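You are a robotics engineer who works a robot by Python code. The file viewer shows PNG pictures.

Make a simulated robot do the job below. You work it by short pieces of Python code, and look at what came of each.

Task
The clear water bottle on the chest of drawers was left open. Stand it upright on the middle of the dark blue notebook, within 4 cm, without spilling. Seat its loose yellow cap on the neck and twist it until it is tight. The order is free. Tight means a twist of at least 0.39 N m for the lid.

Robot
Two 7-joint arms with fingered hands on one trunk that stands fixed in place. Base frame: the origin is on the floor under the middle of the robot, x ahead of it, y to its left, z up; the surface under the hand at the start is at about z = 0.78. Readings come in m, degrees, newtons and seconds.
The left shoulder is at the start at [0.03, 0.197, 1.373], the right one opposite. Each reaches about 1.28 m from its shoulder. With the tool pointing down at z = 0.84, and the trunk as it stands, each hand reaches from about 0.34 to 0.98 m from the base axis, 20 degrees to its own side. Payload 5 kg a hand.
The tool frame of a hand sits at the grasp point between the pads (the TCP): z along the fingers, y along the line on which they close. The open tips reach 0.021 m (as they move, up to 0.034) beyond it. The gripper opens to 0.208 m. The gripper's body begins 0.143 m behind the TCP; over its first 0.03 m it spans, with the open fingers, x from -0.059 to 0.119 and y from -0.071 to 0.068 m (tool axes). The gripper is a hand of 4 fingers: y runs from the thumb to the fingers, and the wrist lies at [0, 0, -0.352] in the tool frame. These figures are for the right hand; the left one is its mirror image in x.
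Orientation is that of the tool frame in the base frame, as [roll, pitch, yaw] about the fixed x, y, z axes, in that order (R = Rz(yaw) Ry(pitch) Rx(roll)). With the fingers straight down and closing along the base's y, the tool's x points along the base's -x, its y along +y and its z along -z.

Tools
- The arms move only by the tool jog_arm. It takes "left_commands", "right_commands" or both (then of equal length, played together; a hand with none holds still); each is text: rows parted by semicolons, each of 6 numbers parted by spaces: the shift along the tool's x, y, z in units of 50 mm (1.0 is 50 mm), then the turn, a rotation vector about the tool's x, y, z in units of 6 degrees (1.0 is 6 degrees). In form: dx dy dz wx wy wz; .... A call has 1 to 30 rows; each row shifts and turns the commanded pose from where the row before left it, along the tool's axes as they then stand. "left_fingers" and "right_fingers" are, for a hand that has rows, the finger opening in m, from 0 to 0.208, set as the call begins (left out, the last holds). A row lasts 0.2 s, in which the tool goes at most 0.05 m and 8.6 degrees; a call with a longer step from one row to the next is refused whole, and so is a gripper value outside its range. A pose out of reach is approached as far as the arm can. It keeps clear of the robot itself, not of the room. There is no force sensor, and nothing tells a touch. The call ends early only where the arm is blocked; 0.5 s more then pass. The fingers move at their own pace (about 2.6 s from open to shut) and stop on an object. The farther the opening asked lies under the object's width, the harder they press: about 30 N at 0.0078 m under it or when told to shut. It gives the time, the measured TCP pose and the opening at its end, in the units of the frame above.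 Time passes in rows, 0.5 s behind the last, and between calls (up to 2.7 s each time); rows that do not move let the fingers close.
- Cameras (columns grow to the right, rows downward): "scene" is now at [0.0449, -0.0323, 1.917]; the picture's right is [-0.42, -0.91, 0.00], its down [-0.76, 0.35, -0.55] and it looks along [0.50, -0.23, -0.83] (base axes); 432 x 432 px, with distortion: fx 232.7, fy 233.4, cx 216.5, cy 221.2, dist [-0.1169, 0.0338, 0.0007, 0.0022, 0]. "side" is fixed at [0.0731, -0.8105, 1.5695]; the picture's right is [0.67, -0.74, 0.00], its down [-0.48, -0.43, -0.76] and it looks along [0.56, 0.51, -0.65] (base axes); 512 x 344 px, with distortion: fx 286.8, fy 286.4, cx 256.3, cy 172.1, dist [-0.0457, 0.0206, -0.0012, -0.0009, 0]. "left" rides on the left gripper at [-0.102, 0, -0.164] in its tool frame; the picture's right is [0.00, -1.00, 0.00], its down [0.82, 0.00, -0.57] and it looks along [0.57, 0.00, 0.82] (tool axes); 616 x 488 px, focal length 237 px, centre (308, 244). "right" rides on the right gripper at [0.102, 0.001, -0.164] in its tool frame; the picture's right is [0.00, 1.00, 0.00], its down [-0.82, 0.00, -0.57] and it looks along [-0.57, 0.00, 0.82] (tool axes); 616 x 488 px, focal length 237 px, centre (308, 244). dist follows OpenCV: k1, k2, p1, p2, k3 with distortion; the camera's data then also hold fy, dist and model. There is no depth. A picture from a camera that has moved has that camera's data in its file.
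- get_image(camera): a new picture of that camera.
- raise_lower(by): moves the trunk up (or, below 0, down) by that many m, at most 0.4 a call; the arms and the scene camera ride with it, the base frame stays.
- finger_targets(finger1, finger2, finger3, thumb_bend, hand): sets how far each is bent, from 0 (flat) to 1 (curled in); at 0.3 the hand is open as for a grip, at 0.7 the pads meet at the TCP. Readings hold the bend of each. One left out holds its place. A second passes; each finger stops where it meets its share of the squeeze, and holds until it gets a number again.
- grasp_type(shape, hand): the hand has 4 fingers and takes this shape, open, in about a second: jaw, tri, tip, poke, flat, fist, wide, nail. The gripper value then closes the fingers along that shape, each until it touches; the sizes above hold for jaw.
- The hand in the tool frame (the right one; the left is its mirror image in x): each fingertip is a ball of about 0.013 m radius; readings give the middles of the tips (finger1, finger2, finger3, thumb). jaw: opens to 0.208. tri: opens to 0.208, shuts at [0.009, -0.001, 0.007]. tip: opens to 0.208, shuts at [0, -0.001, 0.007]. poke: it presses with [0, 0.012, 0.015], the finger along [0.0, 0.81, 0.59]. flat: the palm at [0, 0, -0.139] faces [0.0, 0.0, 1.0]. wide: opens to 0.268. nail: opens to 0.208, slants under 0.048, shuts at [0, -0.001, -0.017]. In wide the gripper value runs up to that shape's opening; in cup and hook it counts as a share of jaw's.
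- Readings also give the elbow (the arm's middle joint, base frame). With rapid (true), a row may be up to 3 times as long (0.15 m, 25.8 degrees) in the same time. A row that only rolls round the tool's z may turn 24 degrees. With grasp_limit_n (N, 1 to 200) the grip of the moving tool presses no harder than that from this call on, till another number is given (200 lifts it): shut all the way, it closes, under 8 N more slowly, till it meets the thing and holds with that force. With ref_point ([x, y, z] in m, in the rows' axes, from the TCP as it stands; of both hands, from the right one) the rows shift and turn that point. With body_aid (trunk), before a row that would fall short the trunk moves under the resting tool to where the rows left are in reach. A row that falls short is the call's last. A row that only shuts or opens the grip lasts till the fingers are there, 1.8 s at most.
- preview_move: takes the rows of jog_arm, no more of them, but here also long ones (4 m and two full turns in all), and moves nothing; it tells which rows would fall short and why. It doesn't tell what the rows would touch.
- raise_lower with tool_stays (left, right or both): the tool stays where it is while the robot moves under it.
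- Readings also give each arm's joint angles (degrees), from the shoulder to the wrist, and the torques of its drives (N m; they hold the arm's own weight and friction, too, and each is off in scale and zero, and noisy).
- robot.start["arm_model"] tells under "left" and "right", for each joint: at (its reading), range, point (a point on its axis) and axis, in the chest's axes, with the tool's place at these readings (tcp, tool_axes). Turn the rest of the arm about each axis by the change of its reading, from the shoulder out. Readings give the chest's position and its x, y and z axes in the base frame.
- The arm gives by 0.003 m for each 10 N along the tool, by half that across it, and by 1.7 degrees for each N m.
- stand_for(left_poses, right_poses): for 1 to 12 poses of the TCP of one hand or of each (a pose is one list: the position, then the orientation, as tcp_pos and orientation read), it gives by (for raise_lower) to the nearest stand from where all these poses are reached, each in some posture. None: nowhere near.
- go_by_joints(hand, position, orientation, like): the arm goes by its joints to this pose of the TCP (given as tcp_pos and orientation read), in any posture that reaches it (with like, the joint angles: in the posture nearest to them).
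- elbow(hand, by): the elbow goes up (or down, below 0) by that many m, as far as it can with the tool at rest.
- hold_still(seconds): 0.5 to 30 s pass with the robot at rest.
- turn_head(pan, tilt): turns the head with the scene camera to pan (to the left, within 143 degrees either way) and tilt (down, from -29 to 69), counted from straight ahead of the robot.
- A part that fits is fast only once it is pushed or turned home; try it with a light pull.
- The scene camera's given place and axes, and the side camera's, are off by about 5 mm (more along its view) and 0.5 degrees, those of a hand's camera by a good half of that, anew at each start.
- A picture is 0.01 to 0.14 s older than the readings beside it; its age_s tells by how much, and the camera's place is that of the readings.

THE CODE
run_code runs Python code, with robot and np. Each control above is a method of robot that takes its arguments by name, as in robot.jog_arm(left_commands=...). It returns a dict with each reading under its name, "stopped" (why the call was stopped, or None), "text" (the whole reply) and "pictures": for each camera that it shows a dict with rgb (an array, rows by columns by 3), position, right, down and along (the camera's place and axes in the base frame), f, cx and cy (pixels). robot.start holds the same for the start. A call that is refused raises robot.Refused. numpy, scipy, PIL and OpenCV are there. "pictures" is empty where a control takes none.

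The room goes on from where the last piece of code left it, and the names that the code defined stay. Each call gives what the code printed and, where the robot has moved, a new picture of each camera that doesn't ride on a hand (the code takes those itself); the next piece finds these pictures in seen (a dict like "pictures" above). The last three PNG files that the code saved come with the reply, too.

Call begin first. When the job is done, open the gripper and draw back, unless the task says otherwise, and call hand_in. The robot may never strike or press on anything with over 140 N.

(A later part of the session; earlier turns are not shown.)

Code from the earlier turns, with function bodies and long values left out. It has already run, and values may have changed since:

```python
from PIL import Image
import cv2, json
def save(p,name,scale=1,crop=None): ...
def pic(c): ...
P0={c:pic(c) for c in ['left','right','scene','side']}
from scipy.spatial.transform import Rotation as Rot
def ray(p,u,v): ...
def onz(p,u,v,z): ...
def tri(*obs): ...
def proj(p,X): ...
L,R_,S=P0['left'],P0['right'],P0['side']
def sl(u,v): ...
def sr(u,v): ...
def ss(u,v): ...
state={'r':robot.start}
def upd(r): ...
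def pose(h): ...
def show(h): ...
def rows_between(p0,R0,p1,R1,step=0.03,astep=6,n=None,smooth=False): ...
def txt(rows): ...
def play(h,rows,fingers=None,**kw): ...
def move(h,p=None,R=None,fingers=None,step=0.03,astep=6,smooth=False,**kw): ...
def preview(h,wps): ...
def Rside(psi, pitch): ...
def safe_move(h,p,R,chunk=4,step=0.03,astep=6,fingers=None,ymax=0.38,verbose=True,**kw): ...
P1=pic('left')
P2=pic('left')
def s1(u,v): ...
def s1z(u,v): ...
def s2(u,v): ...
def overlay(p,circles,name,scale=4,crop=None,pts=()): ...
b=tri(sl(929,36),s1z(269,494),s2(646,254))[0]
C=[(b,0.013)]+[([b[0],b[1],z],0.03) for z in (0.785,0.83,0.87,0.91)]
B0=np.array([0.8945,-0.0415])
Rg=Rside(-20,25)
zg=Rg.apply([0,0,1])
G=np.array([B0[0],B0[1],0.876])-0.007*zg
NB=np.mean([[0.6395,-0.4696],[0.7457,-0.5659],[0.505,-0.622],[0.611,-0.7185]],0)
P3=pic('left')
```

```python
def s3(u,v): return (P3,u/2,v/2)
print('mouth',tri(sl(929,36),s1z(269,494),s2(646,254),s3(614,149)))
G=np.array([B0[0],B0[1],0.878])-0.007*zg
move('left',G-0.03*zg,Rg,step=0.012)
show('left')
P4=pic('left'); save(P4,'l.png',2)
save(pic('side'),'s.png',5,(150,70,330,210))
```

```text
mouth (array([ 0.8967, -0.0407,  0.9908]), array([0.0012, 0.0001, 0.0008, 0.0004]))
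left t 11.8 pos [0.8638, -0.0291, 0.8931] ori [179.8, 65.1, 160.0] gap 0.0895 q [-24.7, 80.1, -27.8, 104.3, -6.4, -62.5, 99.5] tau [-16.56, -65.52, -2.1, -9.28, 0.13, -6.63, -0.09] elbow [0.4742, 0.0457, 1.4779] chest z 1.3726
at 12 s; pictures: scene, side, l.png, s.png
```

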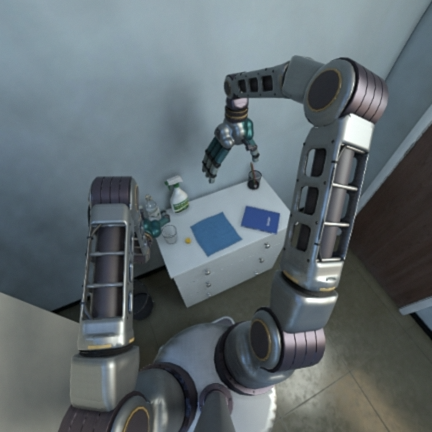

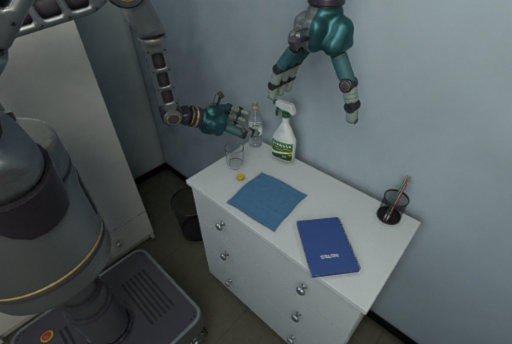

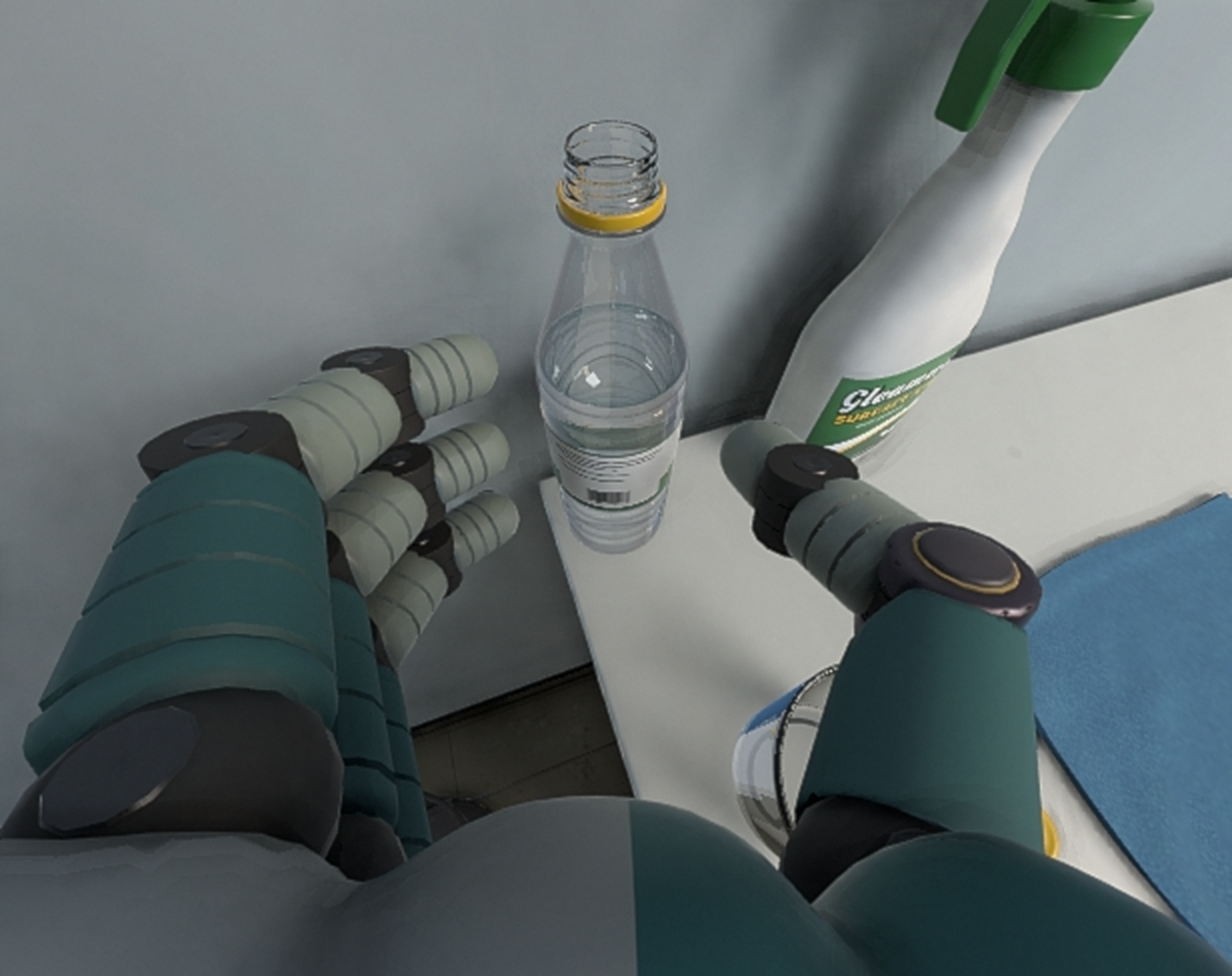

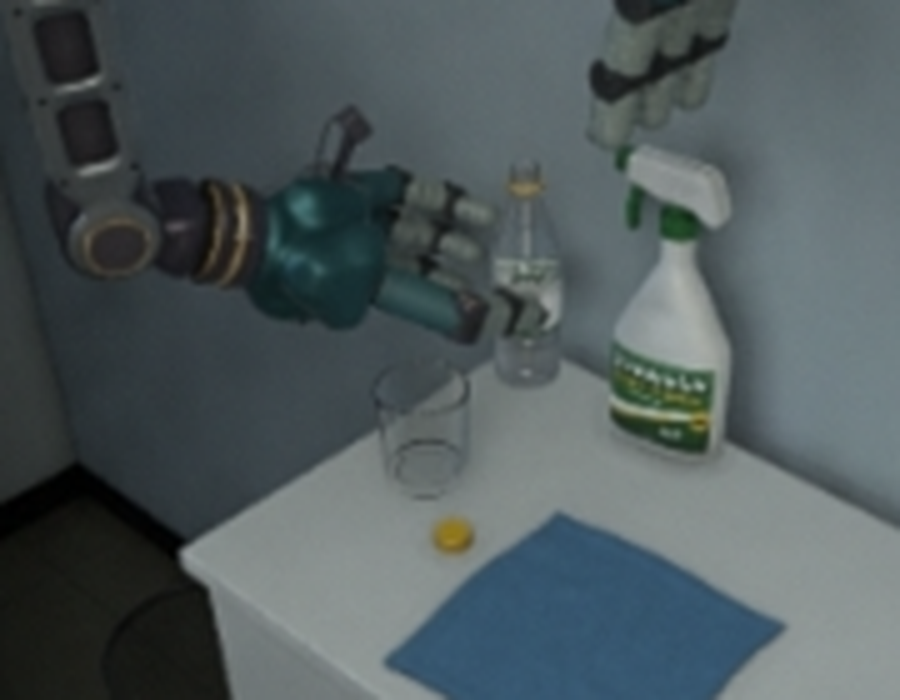

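```python
def s4(u,v): return (P4,u/2,v/2)
print('mouth',tri(sl(929,36),s1z(269,494),s2(646,254),s3(614,149),s4(611,144)))
print('mouth',tri(s1z(269,494),s3(614,149),s4(611,144)))
G=np.array([0.8955,-0.0408,0.878])-0.007*zg
move('left',G,Rg,step=0.008)
show('left')
P5=pic('left'); save(P5,'l.png',2)
C=[([0.896,-0.0408,0.9905],0.0125)]+[([0.8955,-0.0408,z],0.032) for z in (0.785,0.845,0.905)]
overlay(P5,C,'a.png',4,(200,40,420,320))
save(pic('side'),'s.png',5,(150,70,330,210))
```

```text
mouth (array([ 0.8965, -0.0405,  0.9913]), array([0.0012, 0.0002, 0.0009, 0.0005, 0.0011]))
mouth (array([ 0.8951, -0.04  ,  0.9924]), array([0.0002, 0.0007, 0.0007]))
left t 13.7 pos [0.8897, -0.0384, 0.8823] ori [179.7, 64.9, 159.8] gap 0.0895 q [-24.2, 81.3, -27.7, 99.7, -6.6, -59.1, 99.9] tau [-16.95, -67.56, -1.98, -9.64, -0.07, -6.64, -0.1] elbow [0.4741, 0.0416, 1.4636] chest z 1.3687
at 14 s; pictures: scene, side, l.png, a.png, s.png
```

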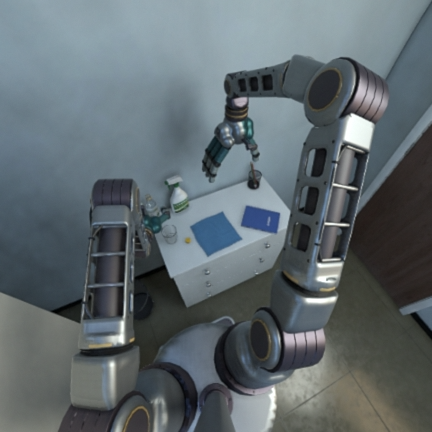

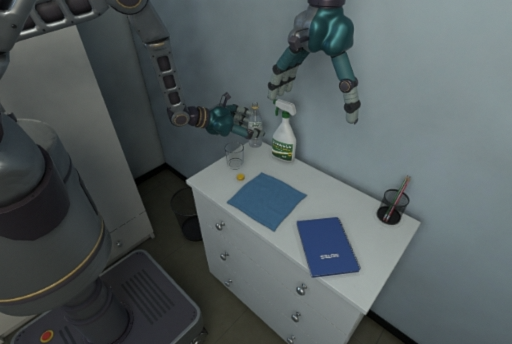

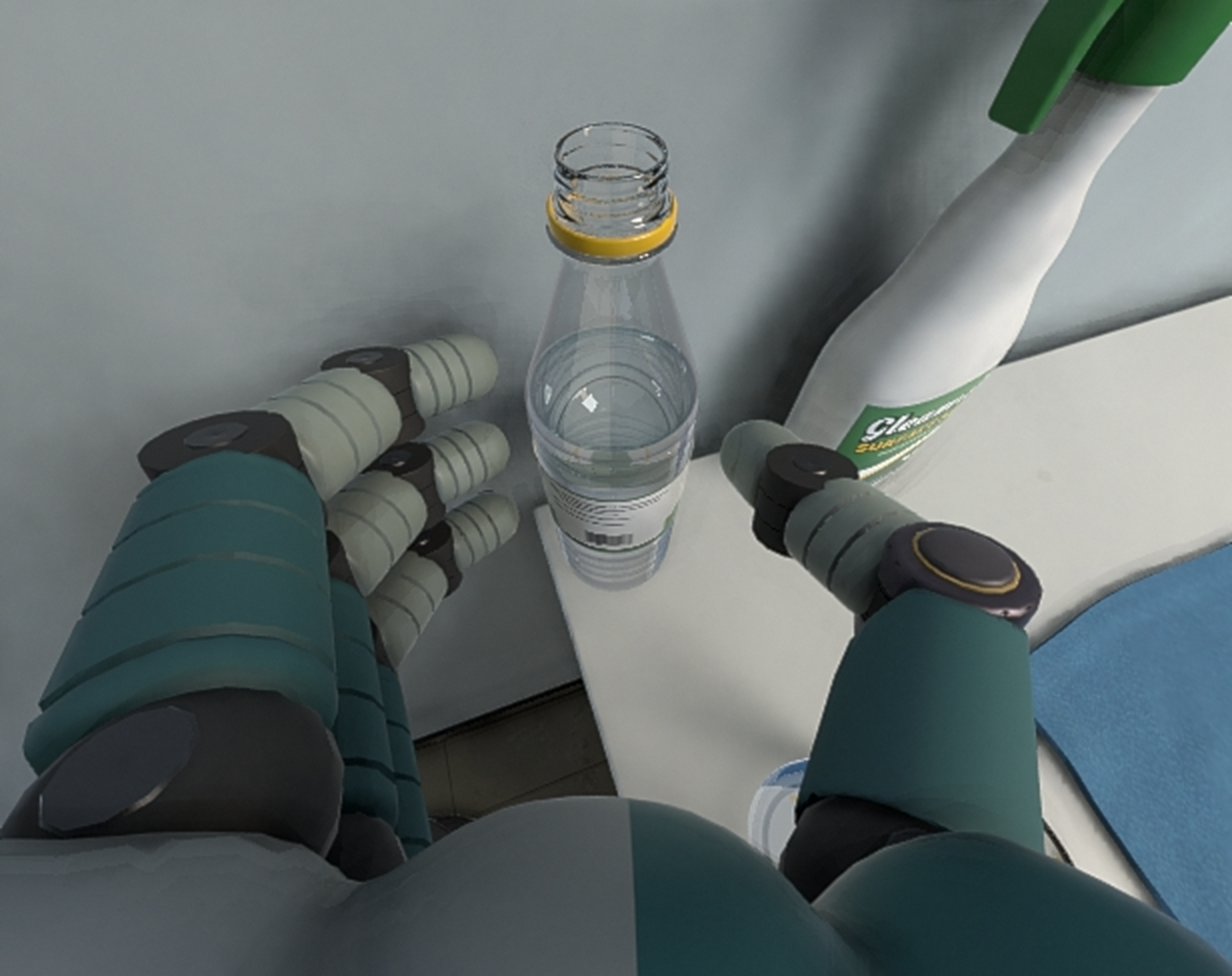

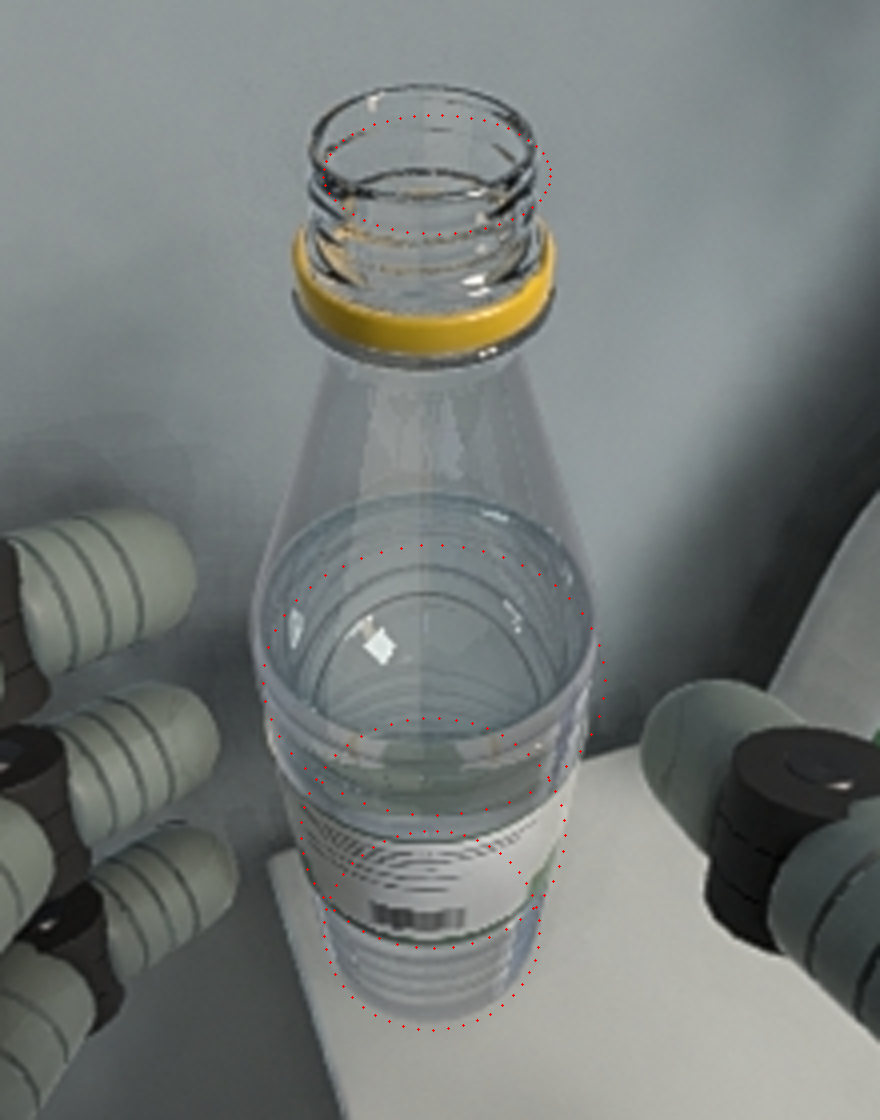

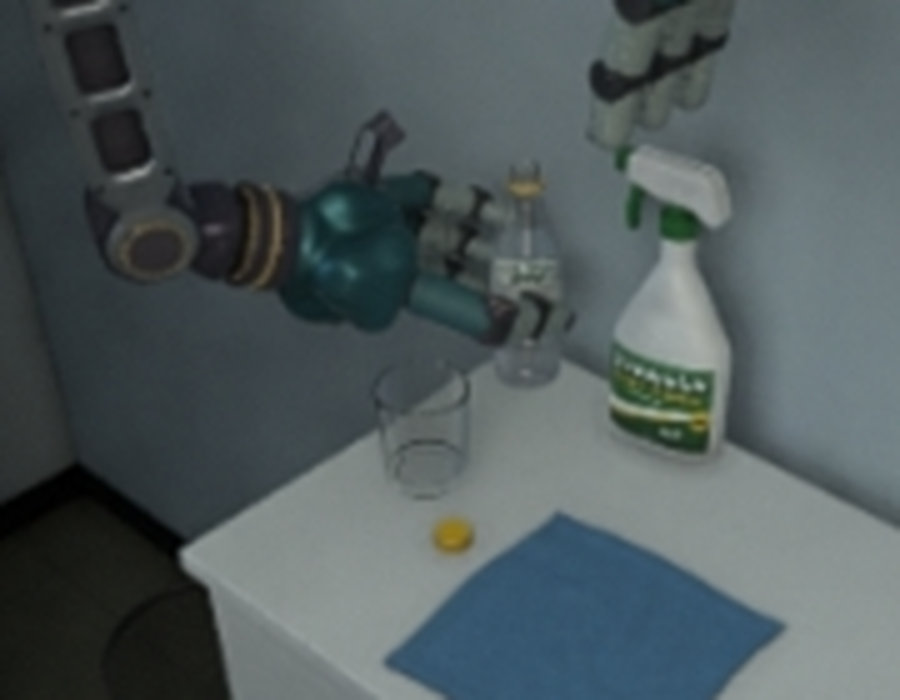

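```python
Z='0 0 0 0 0 0'
def zeros(n): return '; '.join([Z]*n)
r=upd(robot.jog_arm(left_commands=zeros(6),left_fingers=0.0,grasp_limit_n=15))
show('left'); print(r['left_fingertips'],r['left_bend']); print(r['text'])
P6=pic('left'); save(P6,'l.png',2)
```

```text
left t 16.7 pos [0.8897, -0.0385, 0.8819] ori [179.7, 65.0, 159.8] gap 0.0567 q [-24.2, 81.4, -27.7, 99.7, -6.6, -59.2, 99.9] tau [-17.66, -67.73, -2.45, -9.99, 0.04, -6.79, 0.01] elbow [0.4741, 0.0416, 1.4636] chest z 1.3687
[[-0.0364, 0.0371, 0.0074], [-0.0003, 0.0408, 0.0084], [0.0364, 0.0378, 0.0074], [0.0006, -0.0443, 0.0049]] [0.6, 0.59, 0.6, 0.59]
time_s: 16.7
left_tcp_pos: [0.8897, -0.0385, 0.8819]
left_orientation: [179.7, 65.0, 159.8]
left_finger_gap: 0.0567
left_shape: jaw
left_bend: [0.6, 0.59, 0.6, 0.59]
left_fingertips: [[-0.0364, 0.0371, 0.0074], [-0.0003, 0.0408, 0.0084], [0.0364, 0.0378, 0.0074], [0.0006, -0.0443, 0.0049]]
left_joint angles: [-24.2, 81.4, -27.7, 99.7, -6.6, -59.2, 99.9]
left_joint torques: [-17.66, -67.73, -2.45, -9.99, 0.04, -6.79, 0.01]
left_elbow: [0.4741, 0.0416, 1.4636]
right_tcp_pos: [0.7155, -0.4301, 1.2011]
right_orientation: [179.9, -0.1, 180.0]
right_finger_gap: 0.2077
right_shape: jaw
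right_bend: [0.3, 0.3, 0.3, 0.3]
right_fingertips: [[0.0374, 0.1161, 0.0092], [-0.0004, 0.1159, 0.009], [-0.0374, 0.1164, 0.0094], [-0.0003, -0.1198, 0.0059]]
right_joint angles: [17.1, 29.7, 6.5, 84.2, -25.5, 64.3, -90.8]
right_joint torques: [-16.3, -45.05, 9.07, -13.04, 0.23, 0.83, -0.14]
right_elbow: [0.2942, -0.4041, 1.7163]
left joints allow a turn about the tool's z of: [330.0, -200.0]
trunk travel left (down, up): [-0.225, 0.265]
chest position: [0.0072, -0.0033, 1.3687]
chest axes: [[1.0, 0.0, -0.0046], [0.0, 1.0, 0.0017], [0.0046, -0.0017, 1.0]]
head pan, tilt: [-24.6, 56.1]
at 17 s; pictures: scene, side, l.png
```

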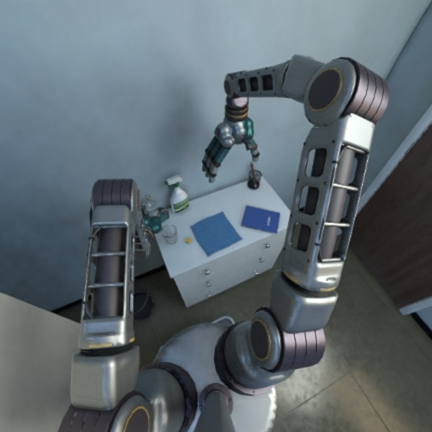

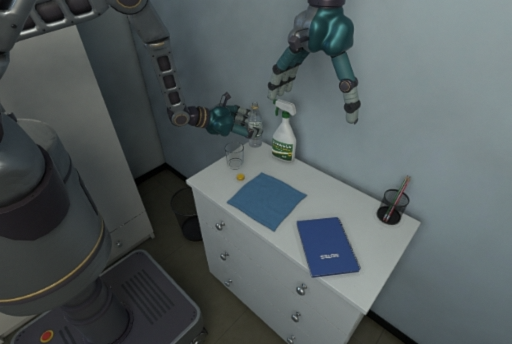

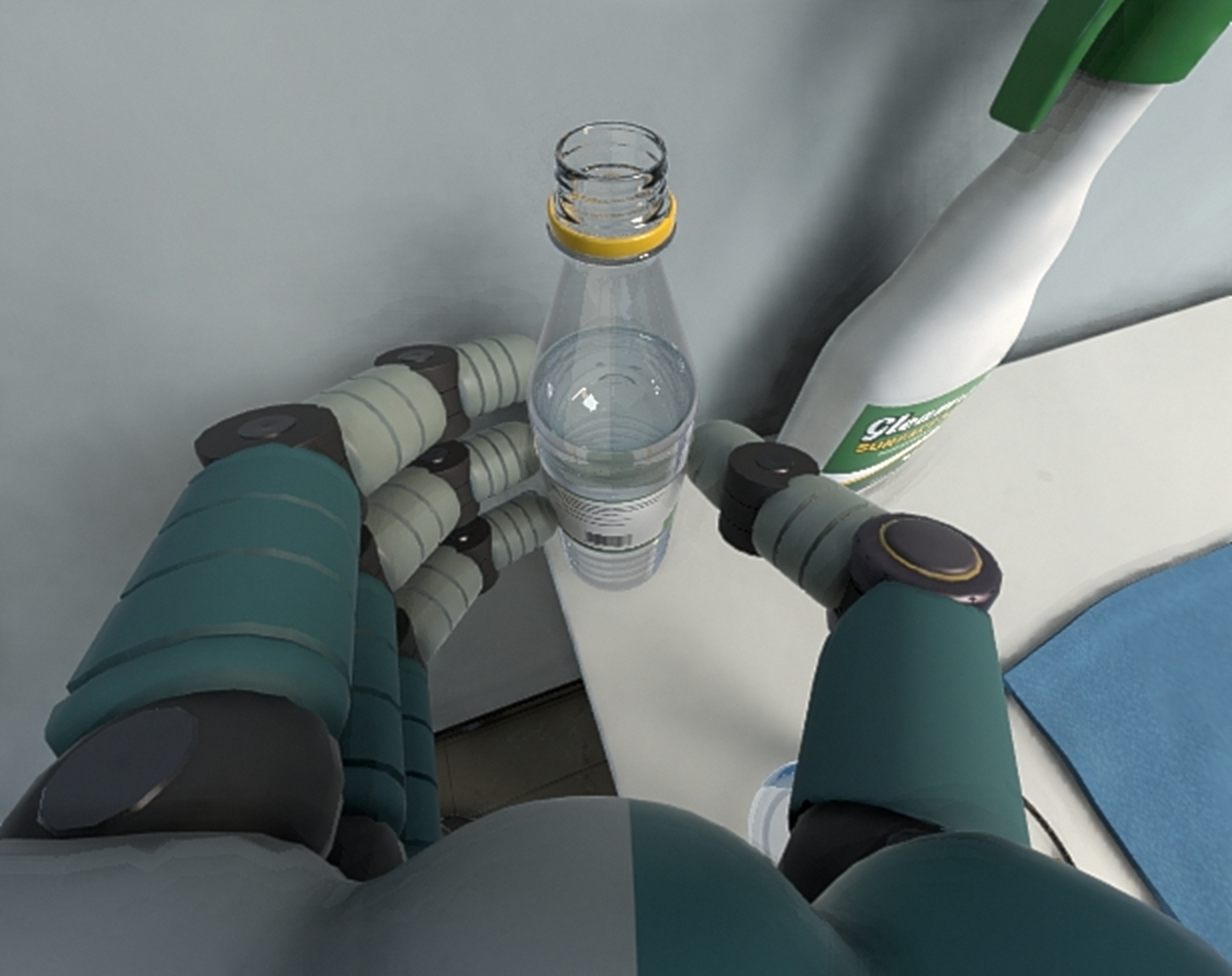

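```python
Rdown=Rside(0,90)
safe_move('right',[0.62,-0.80,1.25],Rdown,chunk=7)
pL,RL=pose('left'); grasp_z=pL[2]
move('left',pL+[-0.006,0,0.03],Rg,step=0.008)
show('left'); print(state['r']['left_fingertips'])
P7=pic('left'); save(P7,'l.png',2)
```

```text
[0.6621, -0.6271, 1.2326] [0.2592, -0.4605, 1.7006] [30.9, 28.3, 5.3, 73.6, -21.7, 70.0, -110.5]
[0.6176, -0.7985, 1.2535] [0.267, -0.5137, 1.6401] [41.8, 35.9, 4.7, 50.6, -18.3, 81.2, -127.5]
left t 22.4 pos [0.8813, -0.0388, 0.9125] ori [179.8, 64.7, 159.8] gap 0.0515 q [-25.7, 78.4, -28.2, 102.9, -6.9, -58.8, 100.2] tau [-17.42, -71.94, -2.56, -12.06, 0.2, -8.68, -0.04] elbow [0.4665, 0.0378, 1.4991] chest z 1.3738
[[-0.0373, 0.0363, 0.0085], [-0.0001, 0.0406, 0.0088], [0.0373, 0.0327, 0.0063], [-0.0005, -0.0414, 0.0048]]
at 22 s; pictures: scene, side, l.png
```

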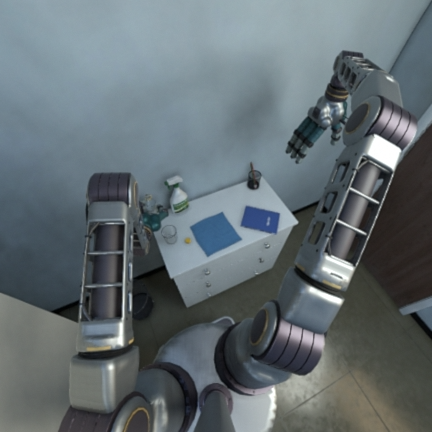

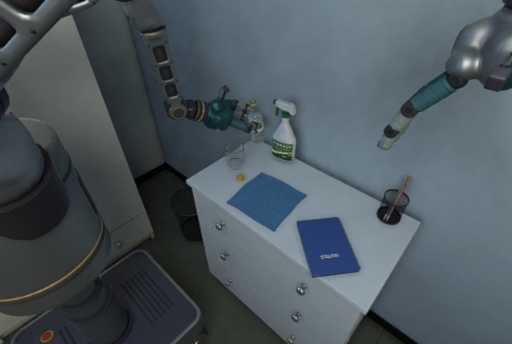

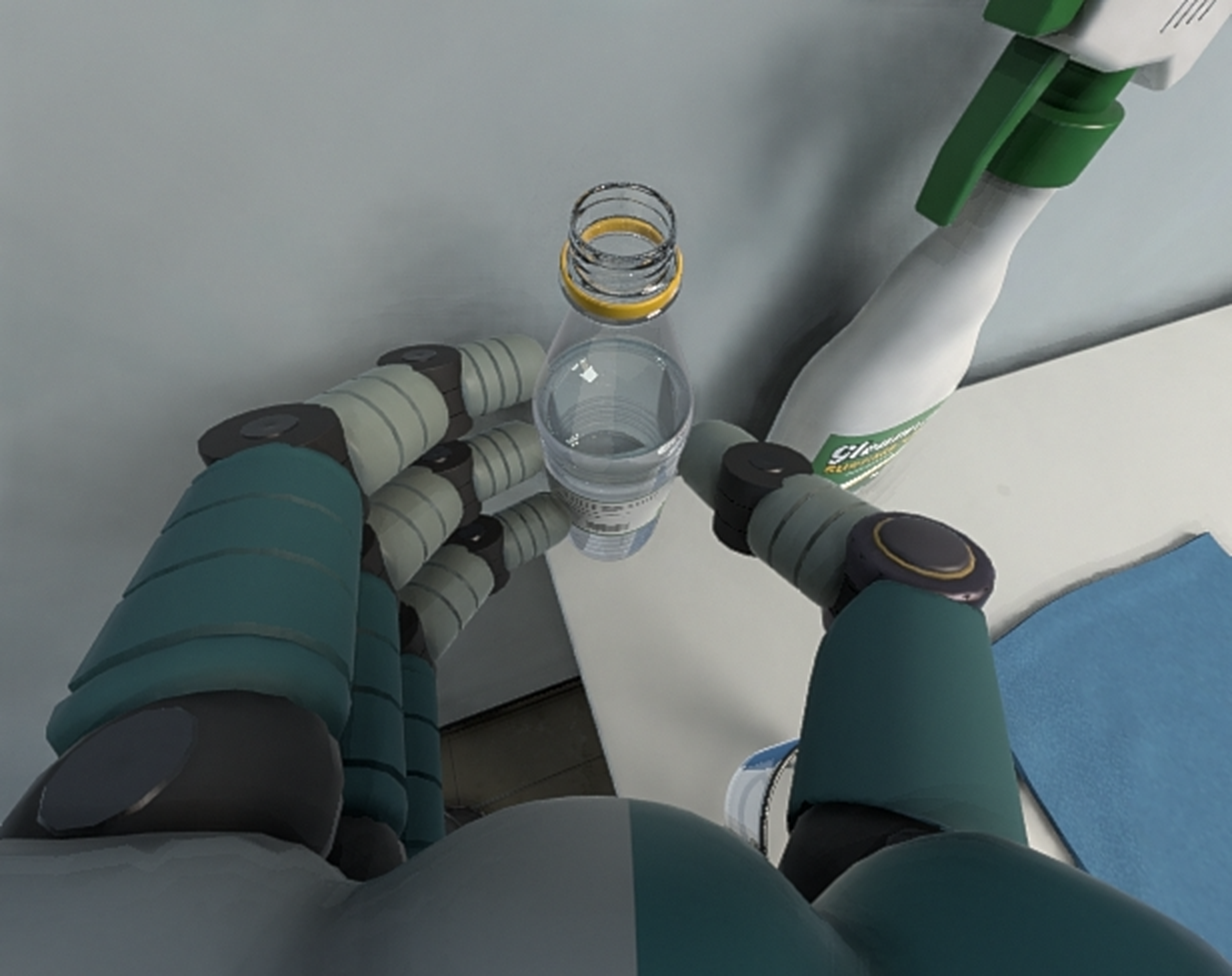

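```python
P8=pic('left'); S8=pic('side'); 
save(P8,'l.png',4,(220,60,400,310)); save(S8,'s.png',10,(215,80,305,180)); save(P0['side'],'s0.png',10,(215,80,305,180))
```

```text
at 22 s; pictures: l.png, s.png, s0.png
```

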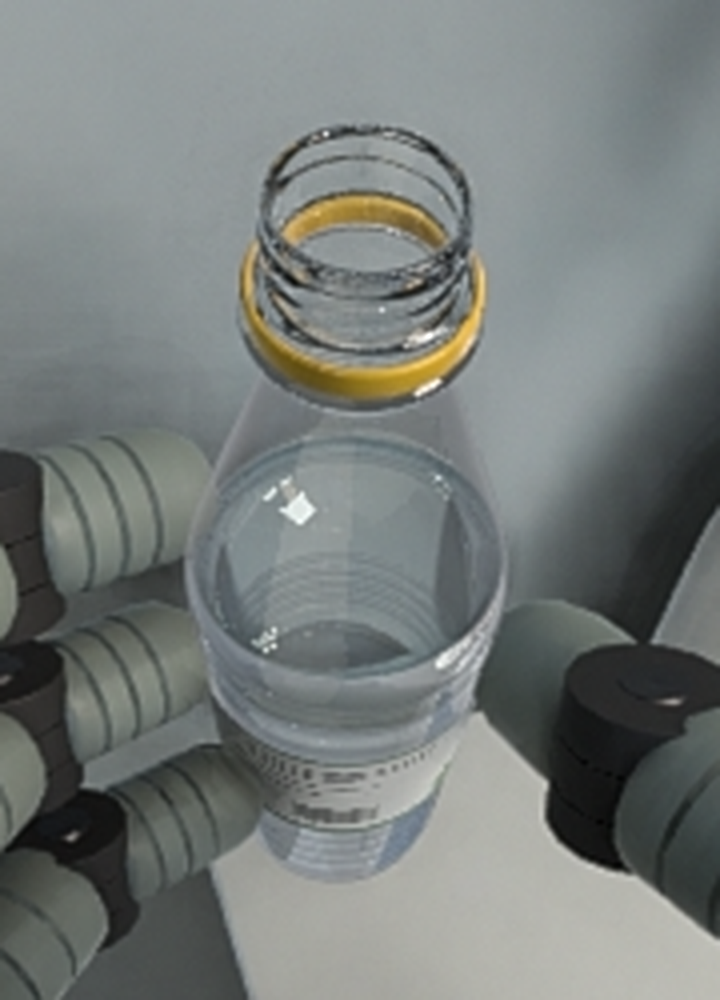

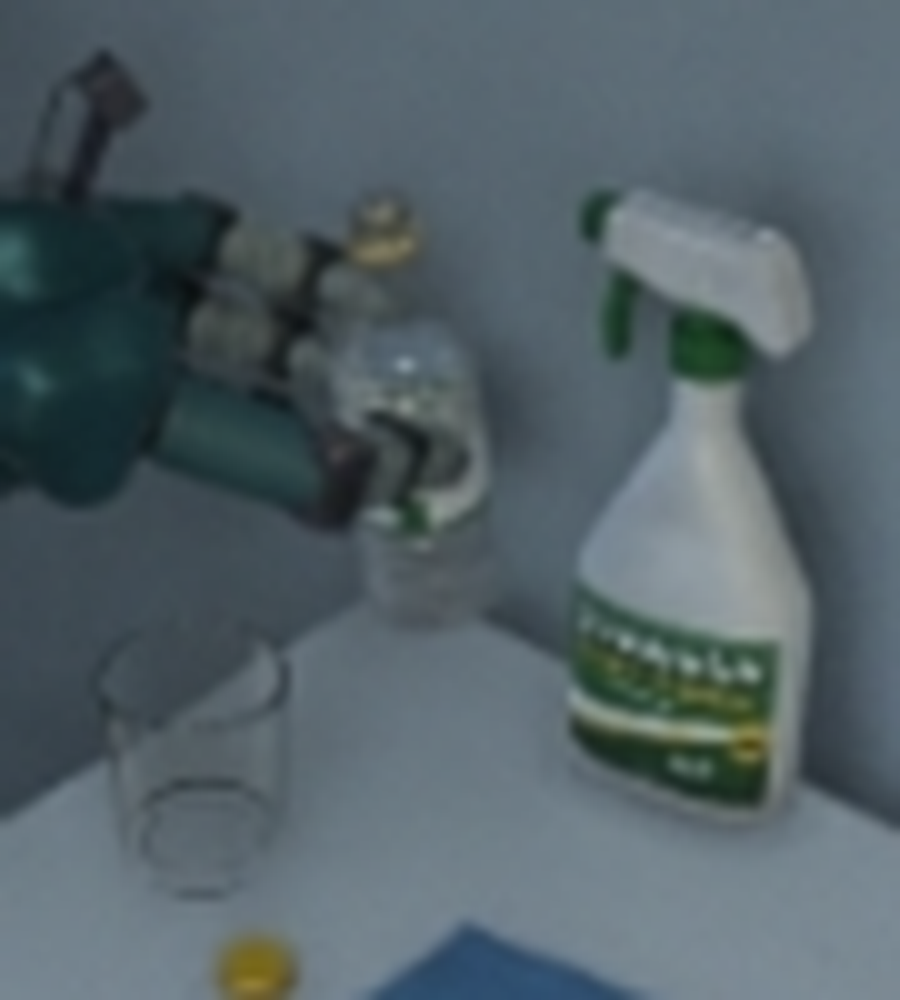

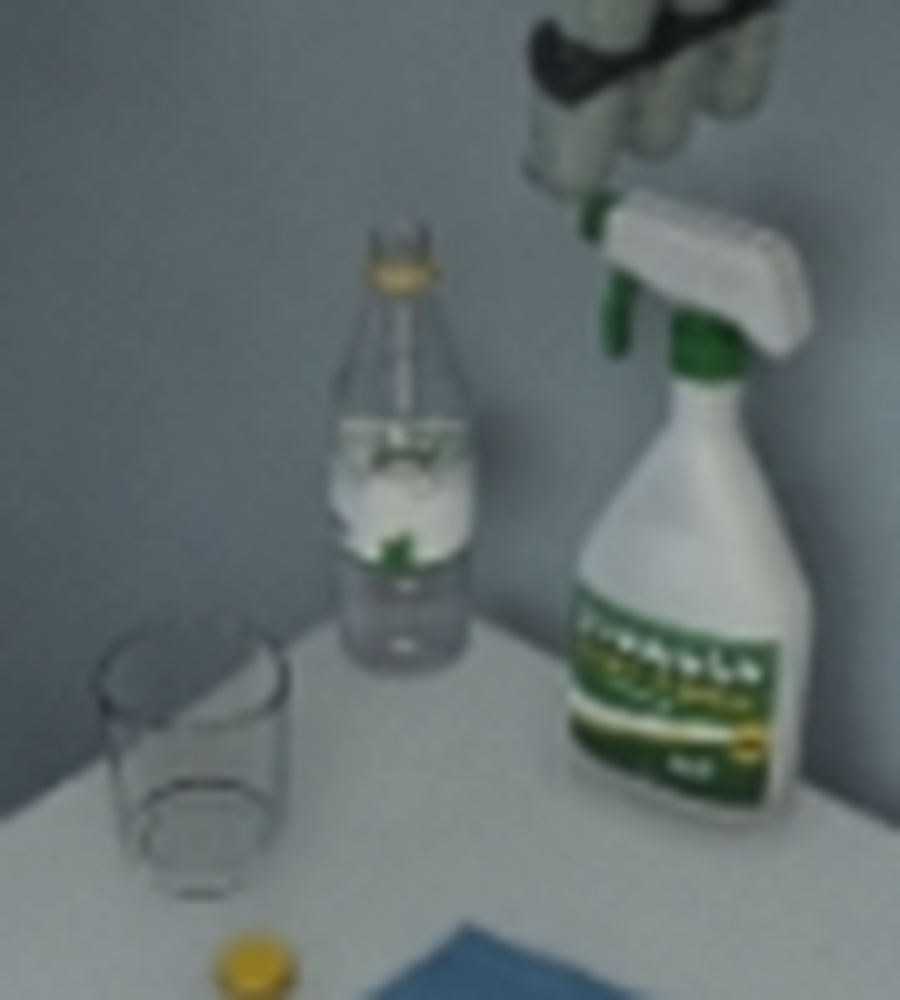

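```python
def tool_pt(h,u,v,depth):
    if h=='left':
        c=np.array([-0.102,0,-0.164]);al=np.array([0.5719,0,0.8203]);ri=np.array([0,-1,0]);dn=np.array([0.8203,0,-0.5719])
    else:
        c=np.array([0.102,0.001,-0.164]);al=np.array([-0.5719,0,0.8203]);ri=np.array([0,1,0]);dn=np.array([-0.8203,0,-0.5719])
    return c+depth*(al+(u-308)/236.8*ri+(v-244)/236.8*dn)
# side camera, offset-calibrated on the first place
ring0=np.array([0.8955,-0.0405,0.978]); base0=np.array([0.8955,-0.0405,0.785])
o_r=proj(S,ring0)-np.array([215+40.1,80+27.5]); o_b=proj(S,base0)-np.array([215+40.5,80+63.5]); print(o_r,o_b)
print('ring before, left px',proj(P6,ring0),'obs',(612/2,218/2))
print('base before, left px',proj(P6,base0))
ring1=tri((S,215+38.3+o_r[0],80+24.3+o_r[1]),(P8,220+364/4+ (proj(P6,ring0)[0]-306),60+295/4+(proj(P6,ring0)[1]-109)))
base1=tri((S,215+43.0+o_b[0],80+58.8+o_b[1]),(P8,proj(P6,base0)[0]-1,proj(P6,base0)[1]-14))
print(ring1,base1)
ax=ring1[0]-base1[0]; print(np.linalg.norm(ax),np.degrees(np.arccos(ax[2]/np.linalg.norm(ax))),ax)
```

```text
[-3.0395  0.6277] [-3.0486  1.236 ]
ring before, left px [308.623 110.738] obs (306.0, 109.0)
base before, left px [307.6856 271.1739]
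(array([ 0.8826, -0.042 ,  0.9986]), array([0.0002, 0.0002])) (array([ 0.9077, -0.0471,  0.8098]), array([0.0014, 0.0014]))
0.1905043669119313 7.725527339640726 [-0.0251  0.0051  0.1888]
at 22 s; pictures: none, as the robot has not moved
```

```python
pL,RL=pose('left')
a=ax/np.linalg.norm(ax)
basec=base1[0]-a*0.005
basec[2]=0.8025
w=np.cross(a,[0,0,1]); dR=Rot.from_rotvec(w/np.linalg.norm(w)*np.arcsin(np.linalg.norm(w)))
tgt=np.array([0.883,-0.043,0.7845])
pn=tgt+dR.apply(pL-basec); Rn=dR*RL
print(pn,Rn.as_euler('xyz',degrees=True))
play('left',rows_between(pL,RL,pn,Rn,n=5))
show('left'); print(state['r']['left_fingertips'])
P9=pic('left'); S9=pic('side'); 
save(P9,'l.png',4,(220,60,400,310)); save(S9,'s.png',10,(215,80,305,180))
```

```text
[ 0.8707 -0.0375  0.8973] [-178.0292   57.0459  161.7006]
left t 24.0 pos [0.871, -0.0367, 0.8947] ori [-178.0, 57.3, 161.4] gap 0.0511 q [-25.9, 75.7, -28.1, 103.1, -10.7, -49.5, 102.7] tau [-17.48, -72.28, -2.55, -12.34, 0.38, -8.01, -0.13] elbow [0.4666, 0.045, 1.5141] chest z 1.3718
[[-0.0373, 0.0363, 0.0085], [-0.0001, 0.0406, 0.0088], [0.0373, 0.0327, 0.0063], [-0.0005, -0.0414, 0.0048]]
at 24 s; pictures: scene, side, l.png, s.png
```

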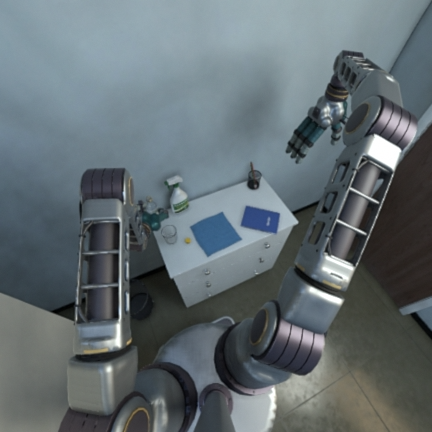

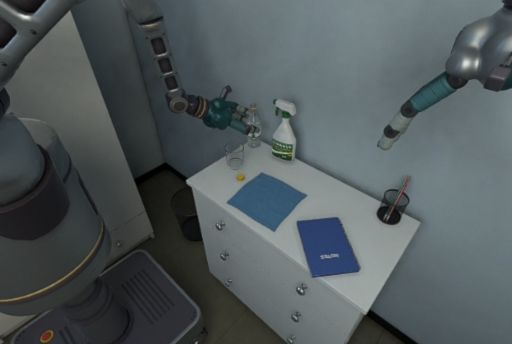

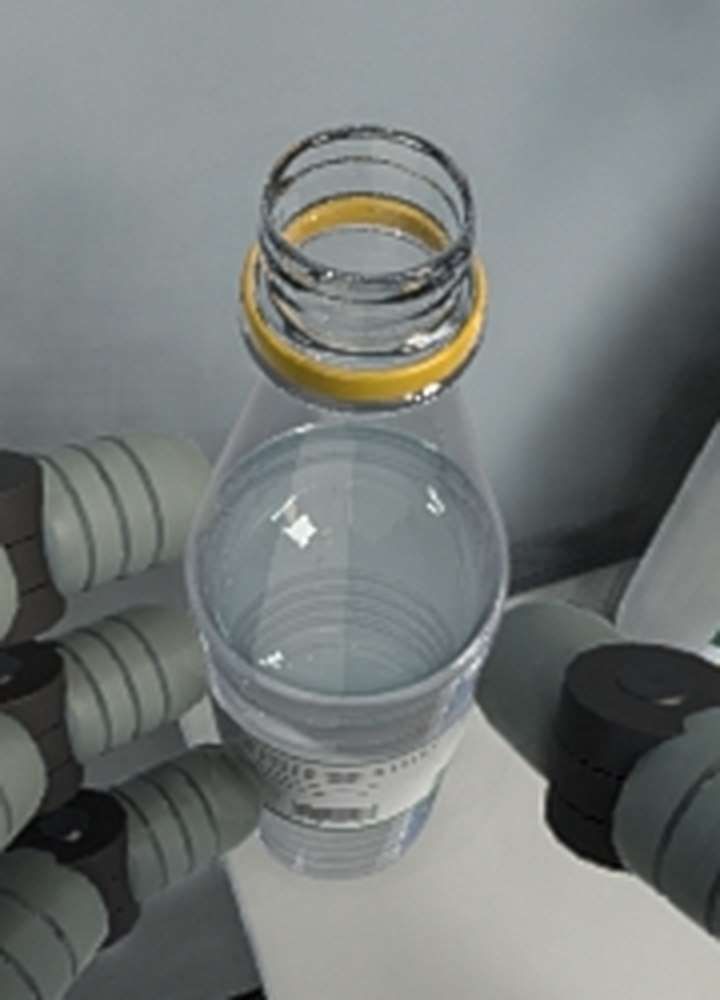

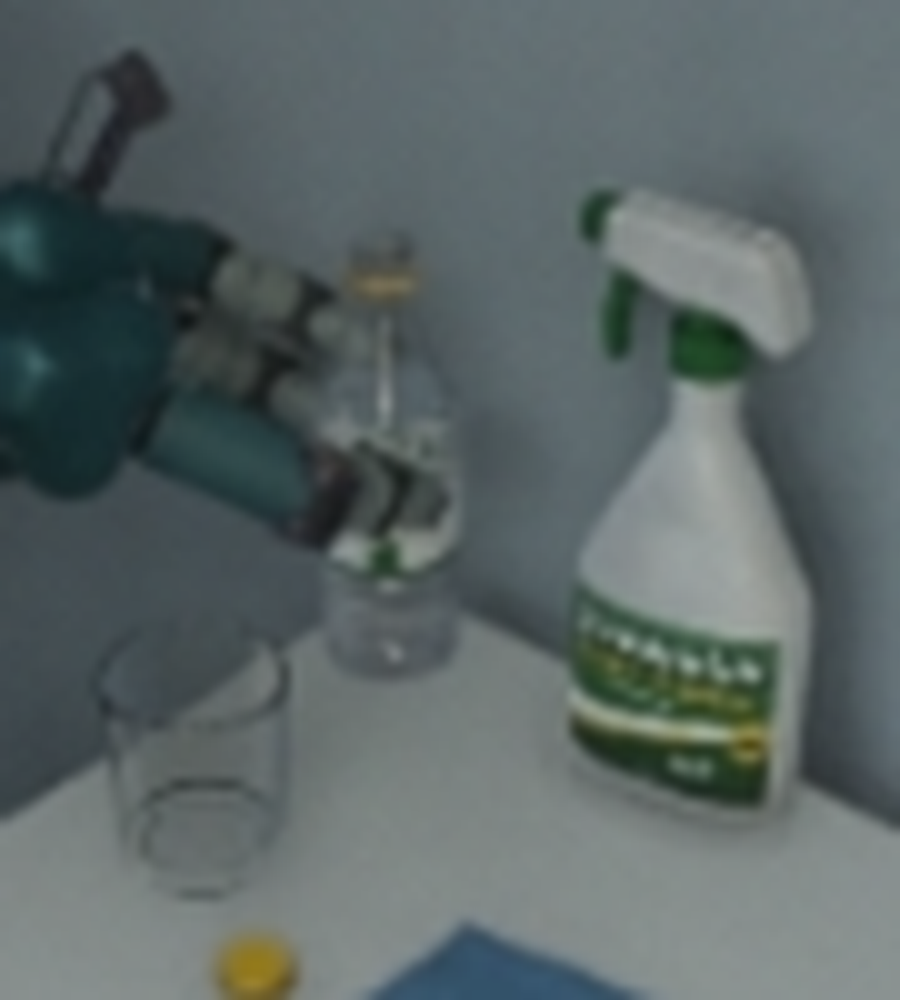

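```python
def nudge(h,d,n=1,pad=1,**kw):
    p,R=pose(h)
    rows=[np.r_[R.inv().apply(np.array(d,float))/n/0.05,0,0,0]]*n+[np.zeros(6)]*pad
    return play(h,rows,**kw)
for i in range(4):
    r=nudge('left',[0,0,-0.0015])
    print(r['left_tcp_pos'],r['left_joint torques'],r['left_finger_gap'])
    if r['left_joint torques'][5]>-6.7: break
P9=pic('left'); S9=pic('side'); 
save(P9,'l.png',4,(220,60,400,310)); save(S9,'s.png',10,(215,80,305,180))
```

```text
[0.871, -0.0367, 0.8948] [-17.78, -71.12, -2.9, -13.24, 0.34, -7.96, -0.01] 0.0511
[0.8705, -0.0376, 0.8938] [-17.04, -70.69, -2.24, -11.23, 0.12, -7.39, -0.03] 0.051
[0.8711, -0.0374, 0.8926] [-17.24, -66.86, -1.35, -9.84, -0.13, -5.91, -0.06] 0.0511
at 26 s; pictures: scene, side, l.png, s.png
```

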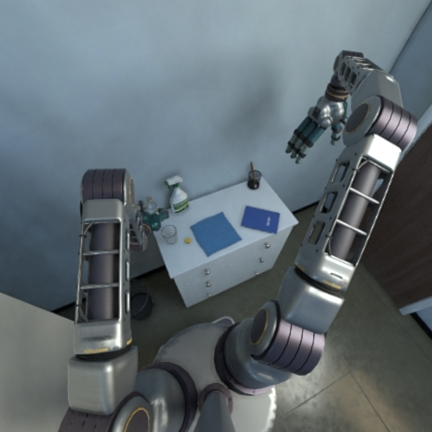

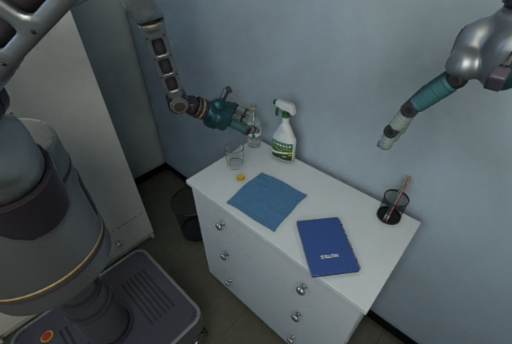

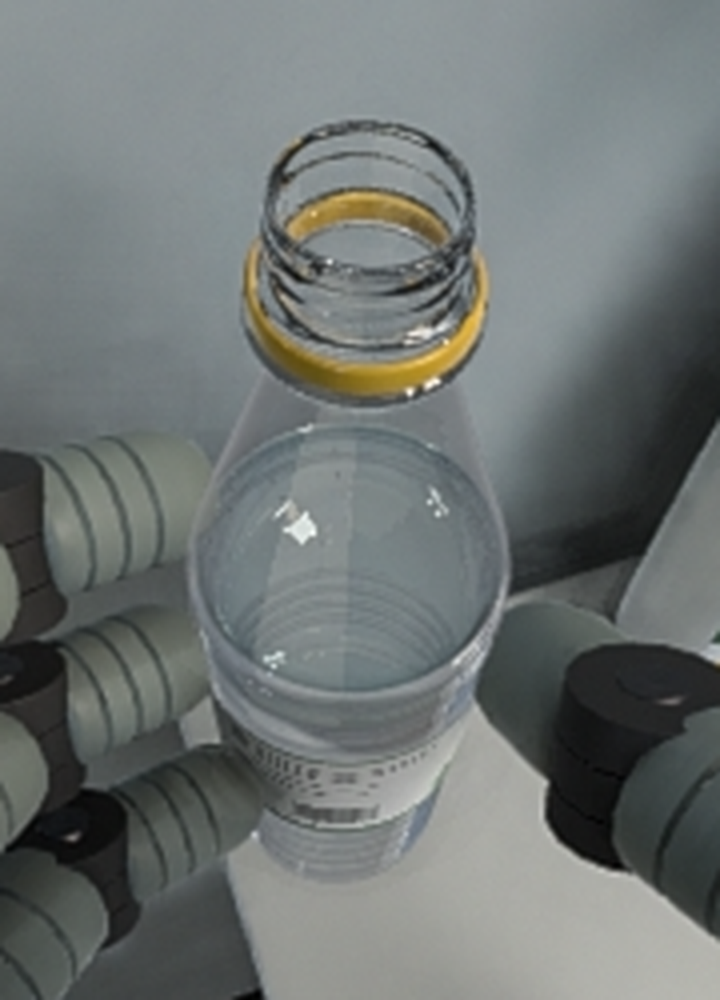

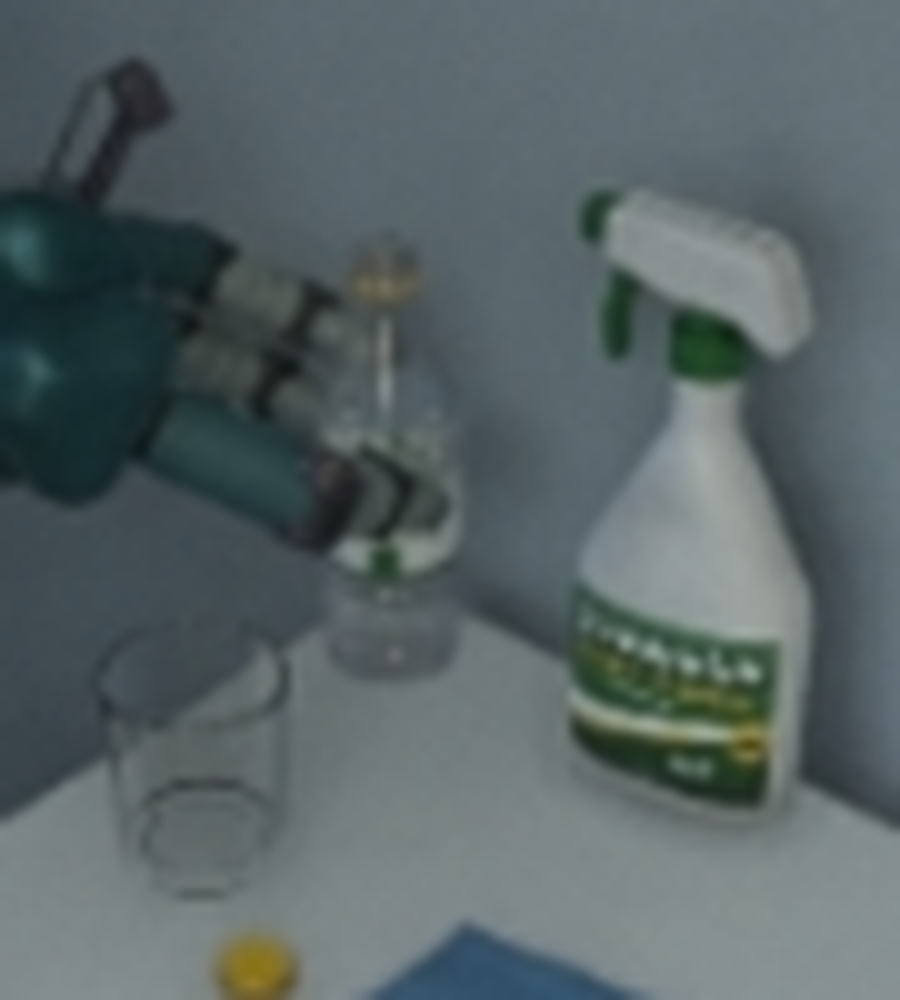

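```python
r=upd(robot.jog_arm(left_commands=zeros(5),left_fingers=0.088))
show('left')
P10=pic('left')
pL,RL=pose('left')
move('left',pL-0.075*RL.apply([0,0,1]),RL,step=0.015)
show('left')
P11=pic('left')
save(P10,'l0.png',4,(220,60,400,310)); save(P11,'l.png',2)
```

```text
left t 27.8 pos [0.8704, -0.0378, 0.893] ori [-177.8, 57.3, 161.8] gap 0.0878 q [-25.9, 76.1, -27.9, 102.9, -10.1, -49.6, 102.6] tau [-17.56, -67.27, -1.42, -10.29, 0.21, -6.1, -0.14] elbow [0.4667, 0.0463, 1.512] chest z 1.3718
left t 29.4 pos [0.8122, -0.0145, 0.9319] ori [-177.8, 57.3, 161.8] gap 0.0877 q [-28.1, 70.0, -29.0, 115.2, -10.5, -55.4, 101.4] tau [-14.55, -62.42, -1.65, -8.8, 0.03, -6.38, -0.03] elbow [0.4455, 0.0562, 1.5605] chest z 1.3697
at 29 s; pictures: scene, side, l0.png, l.png
```

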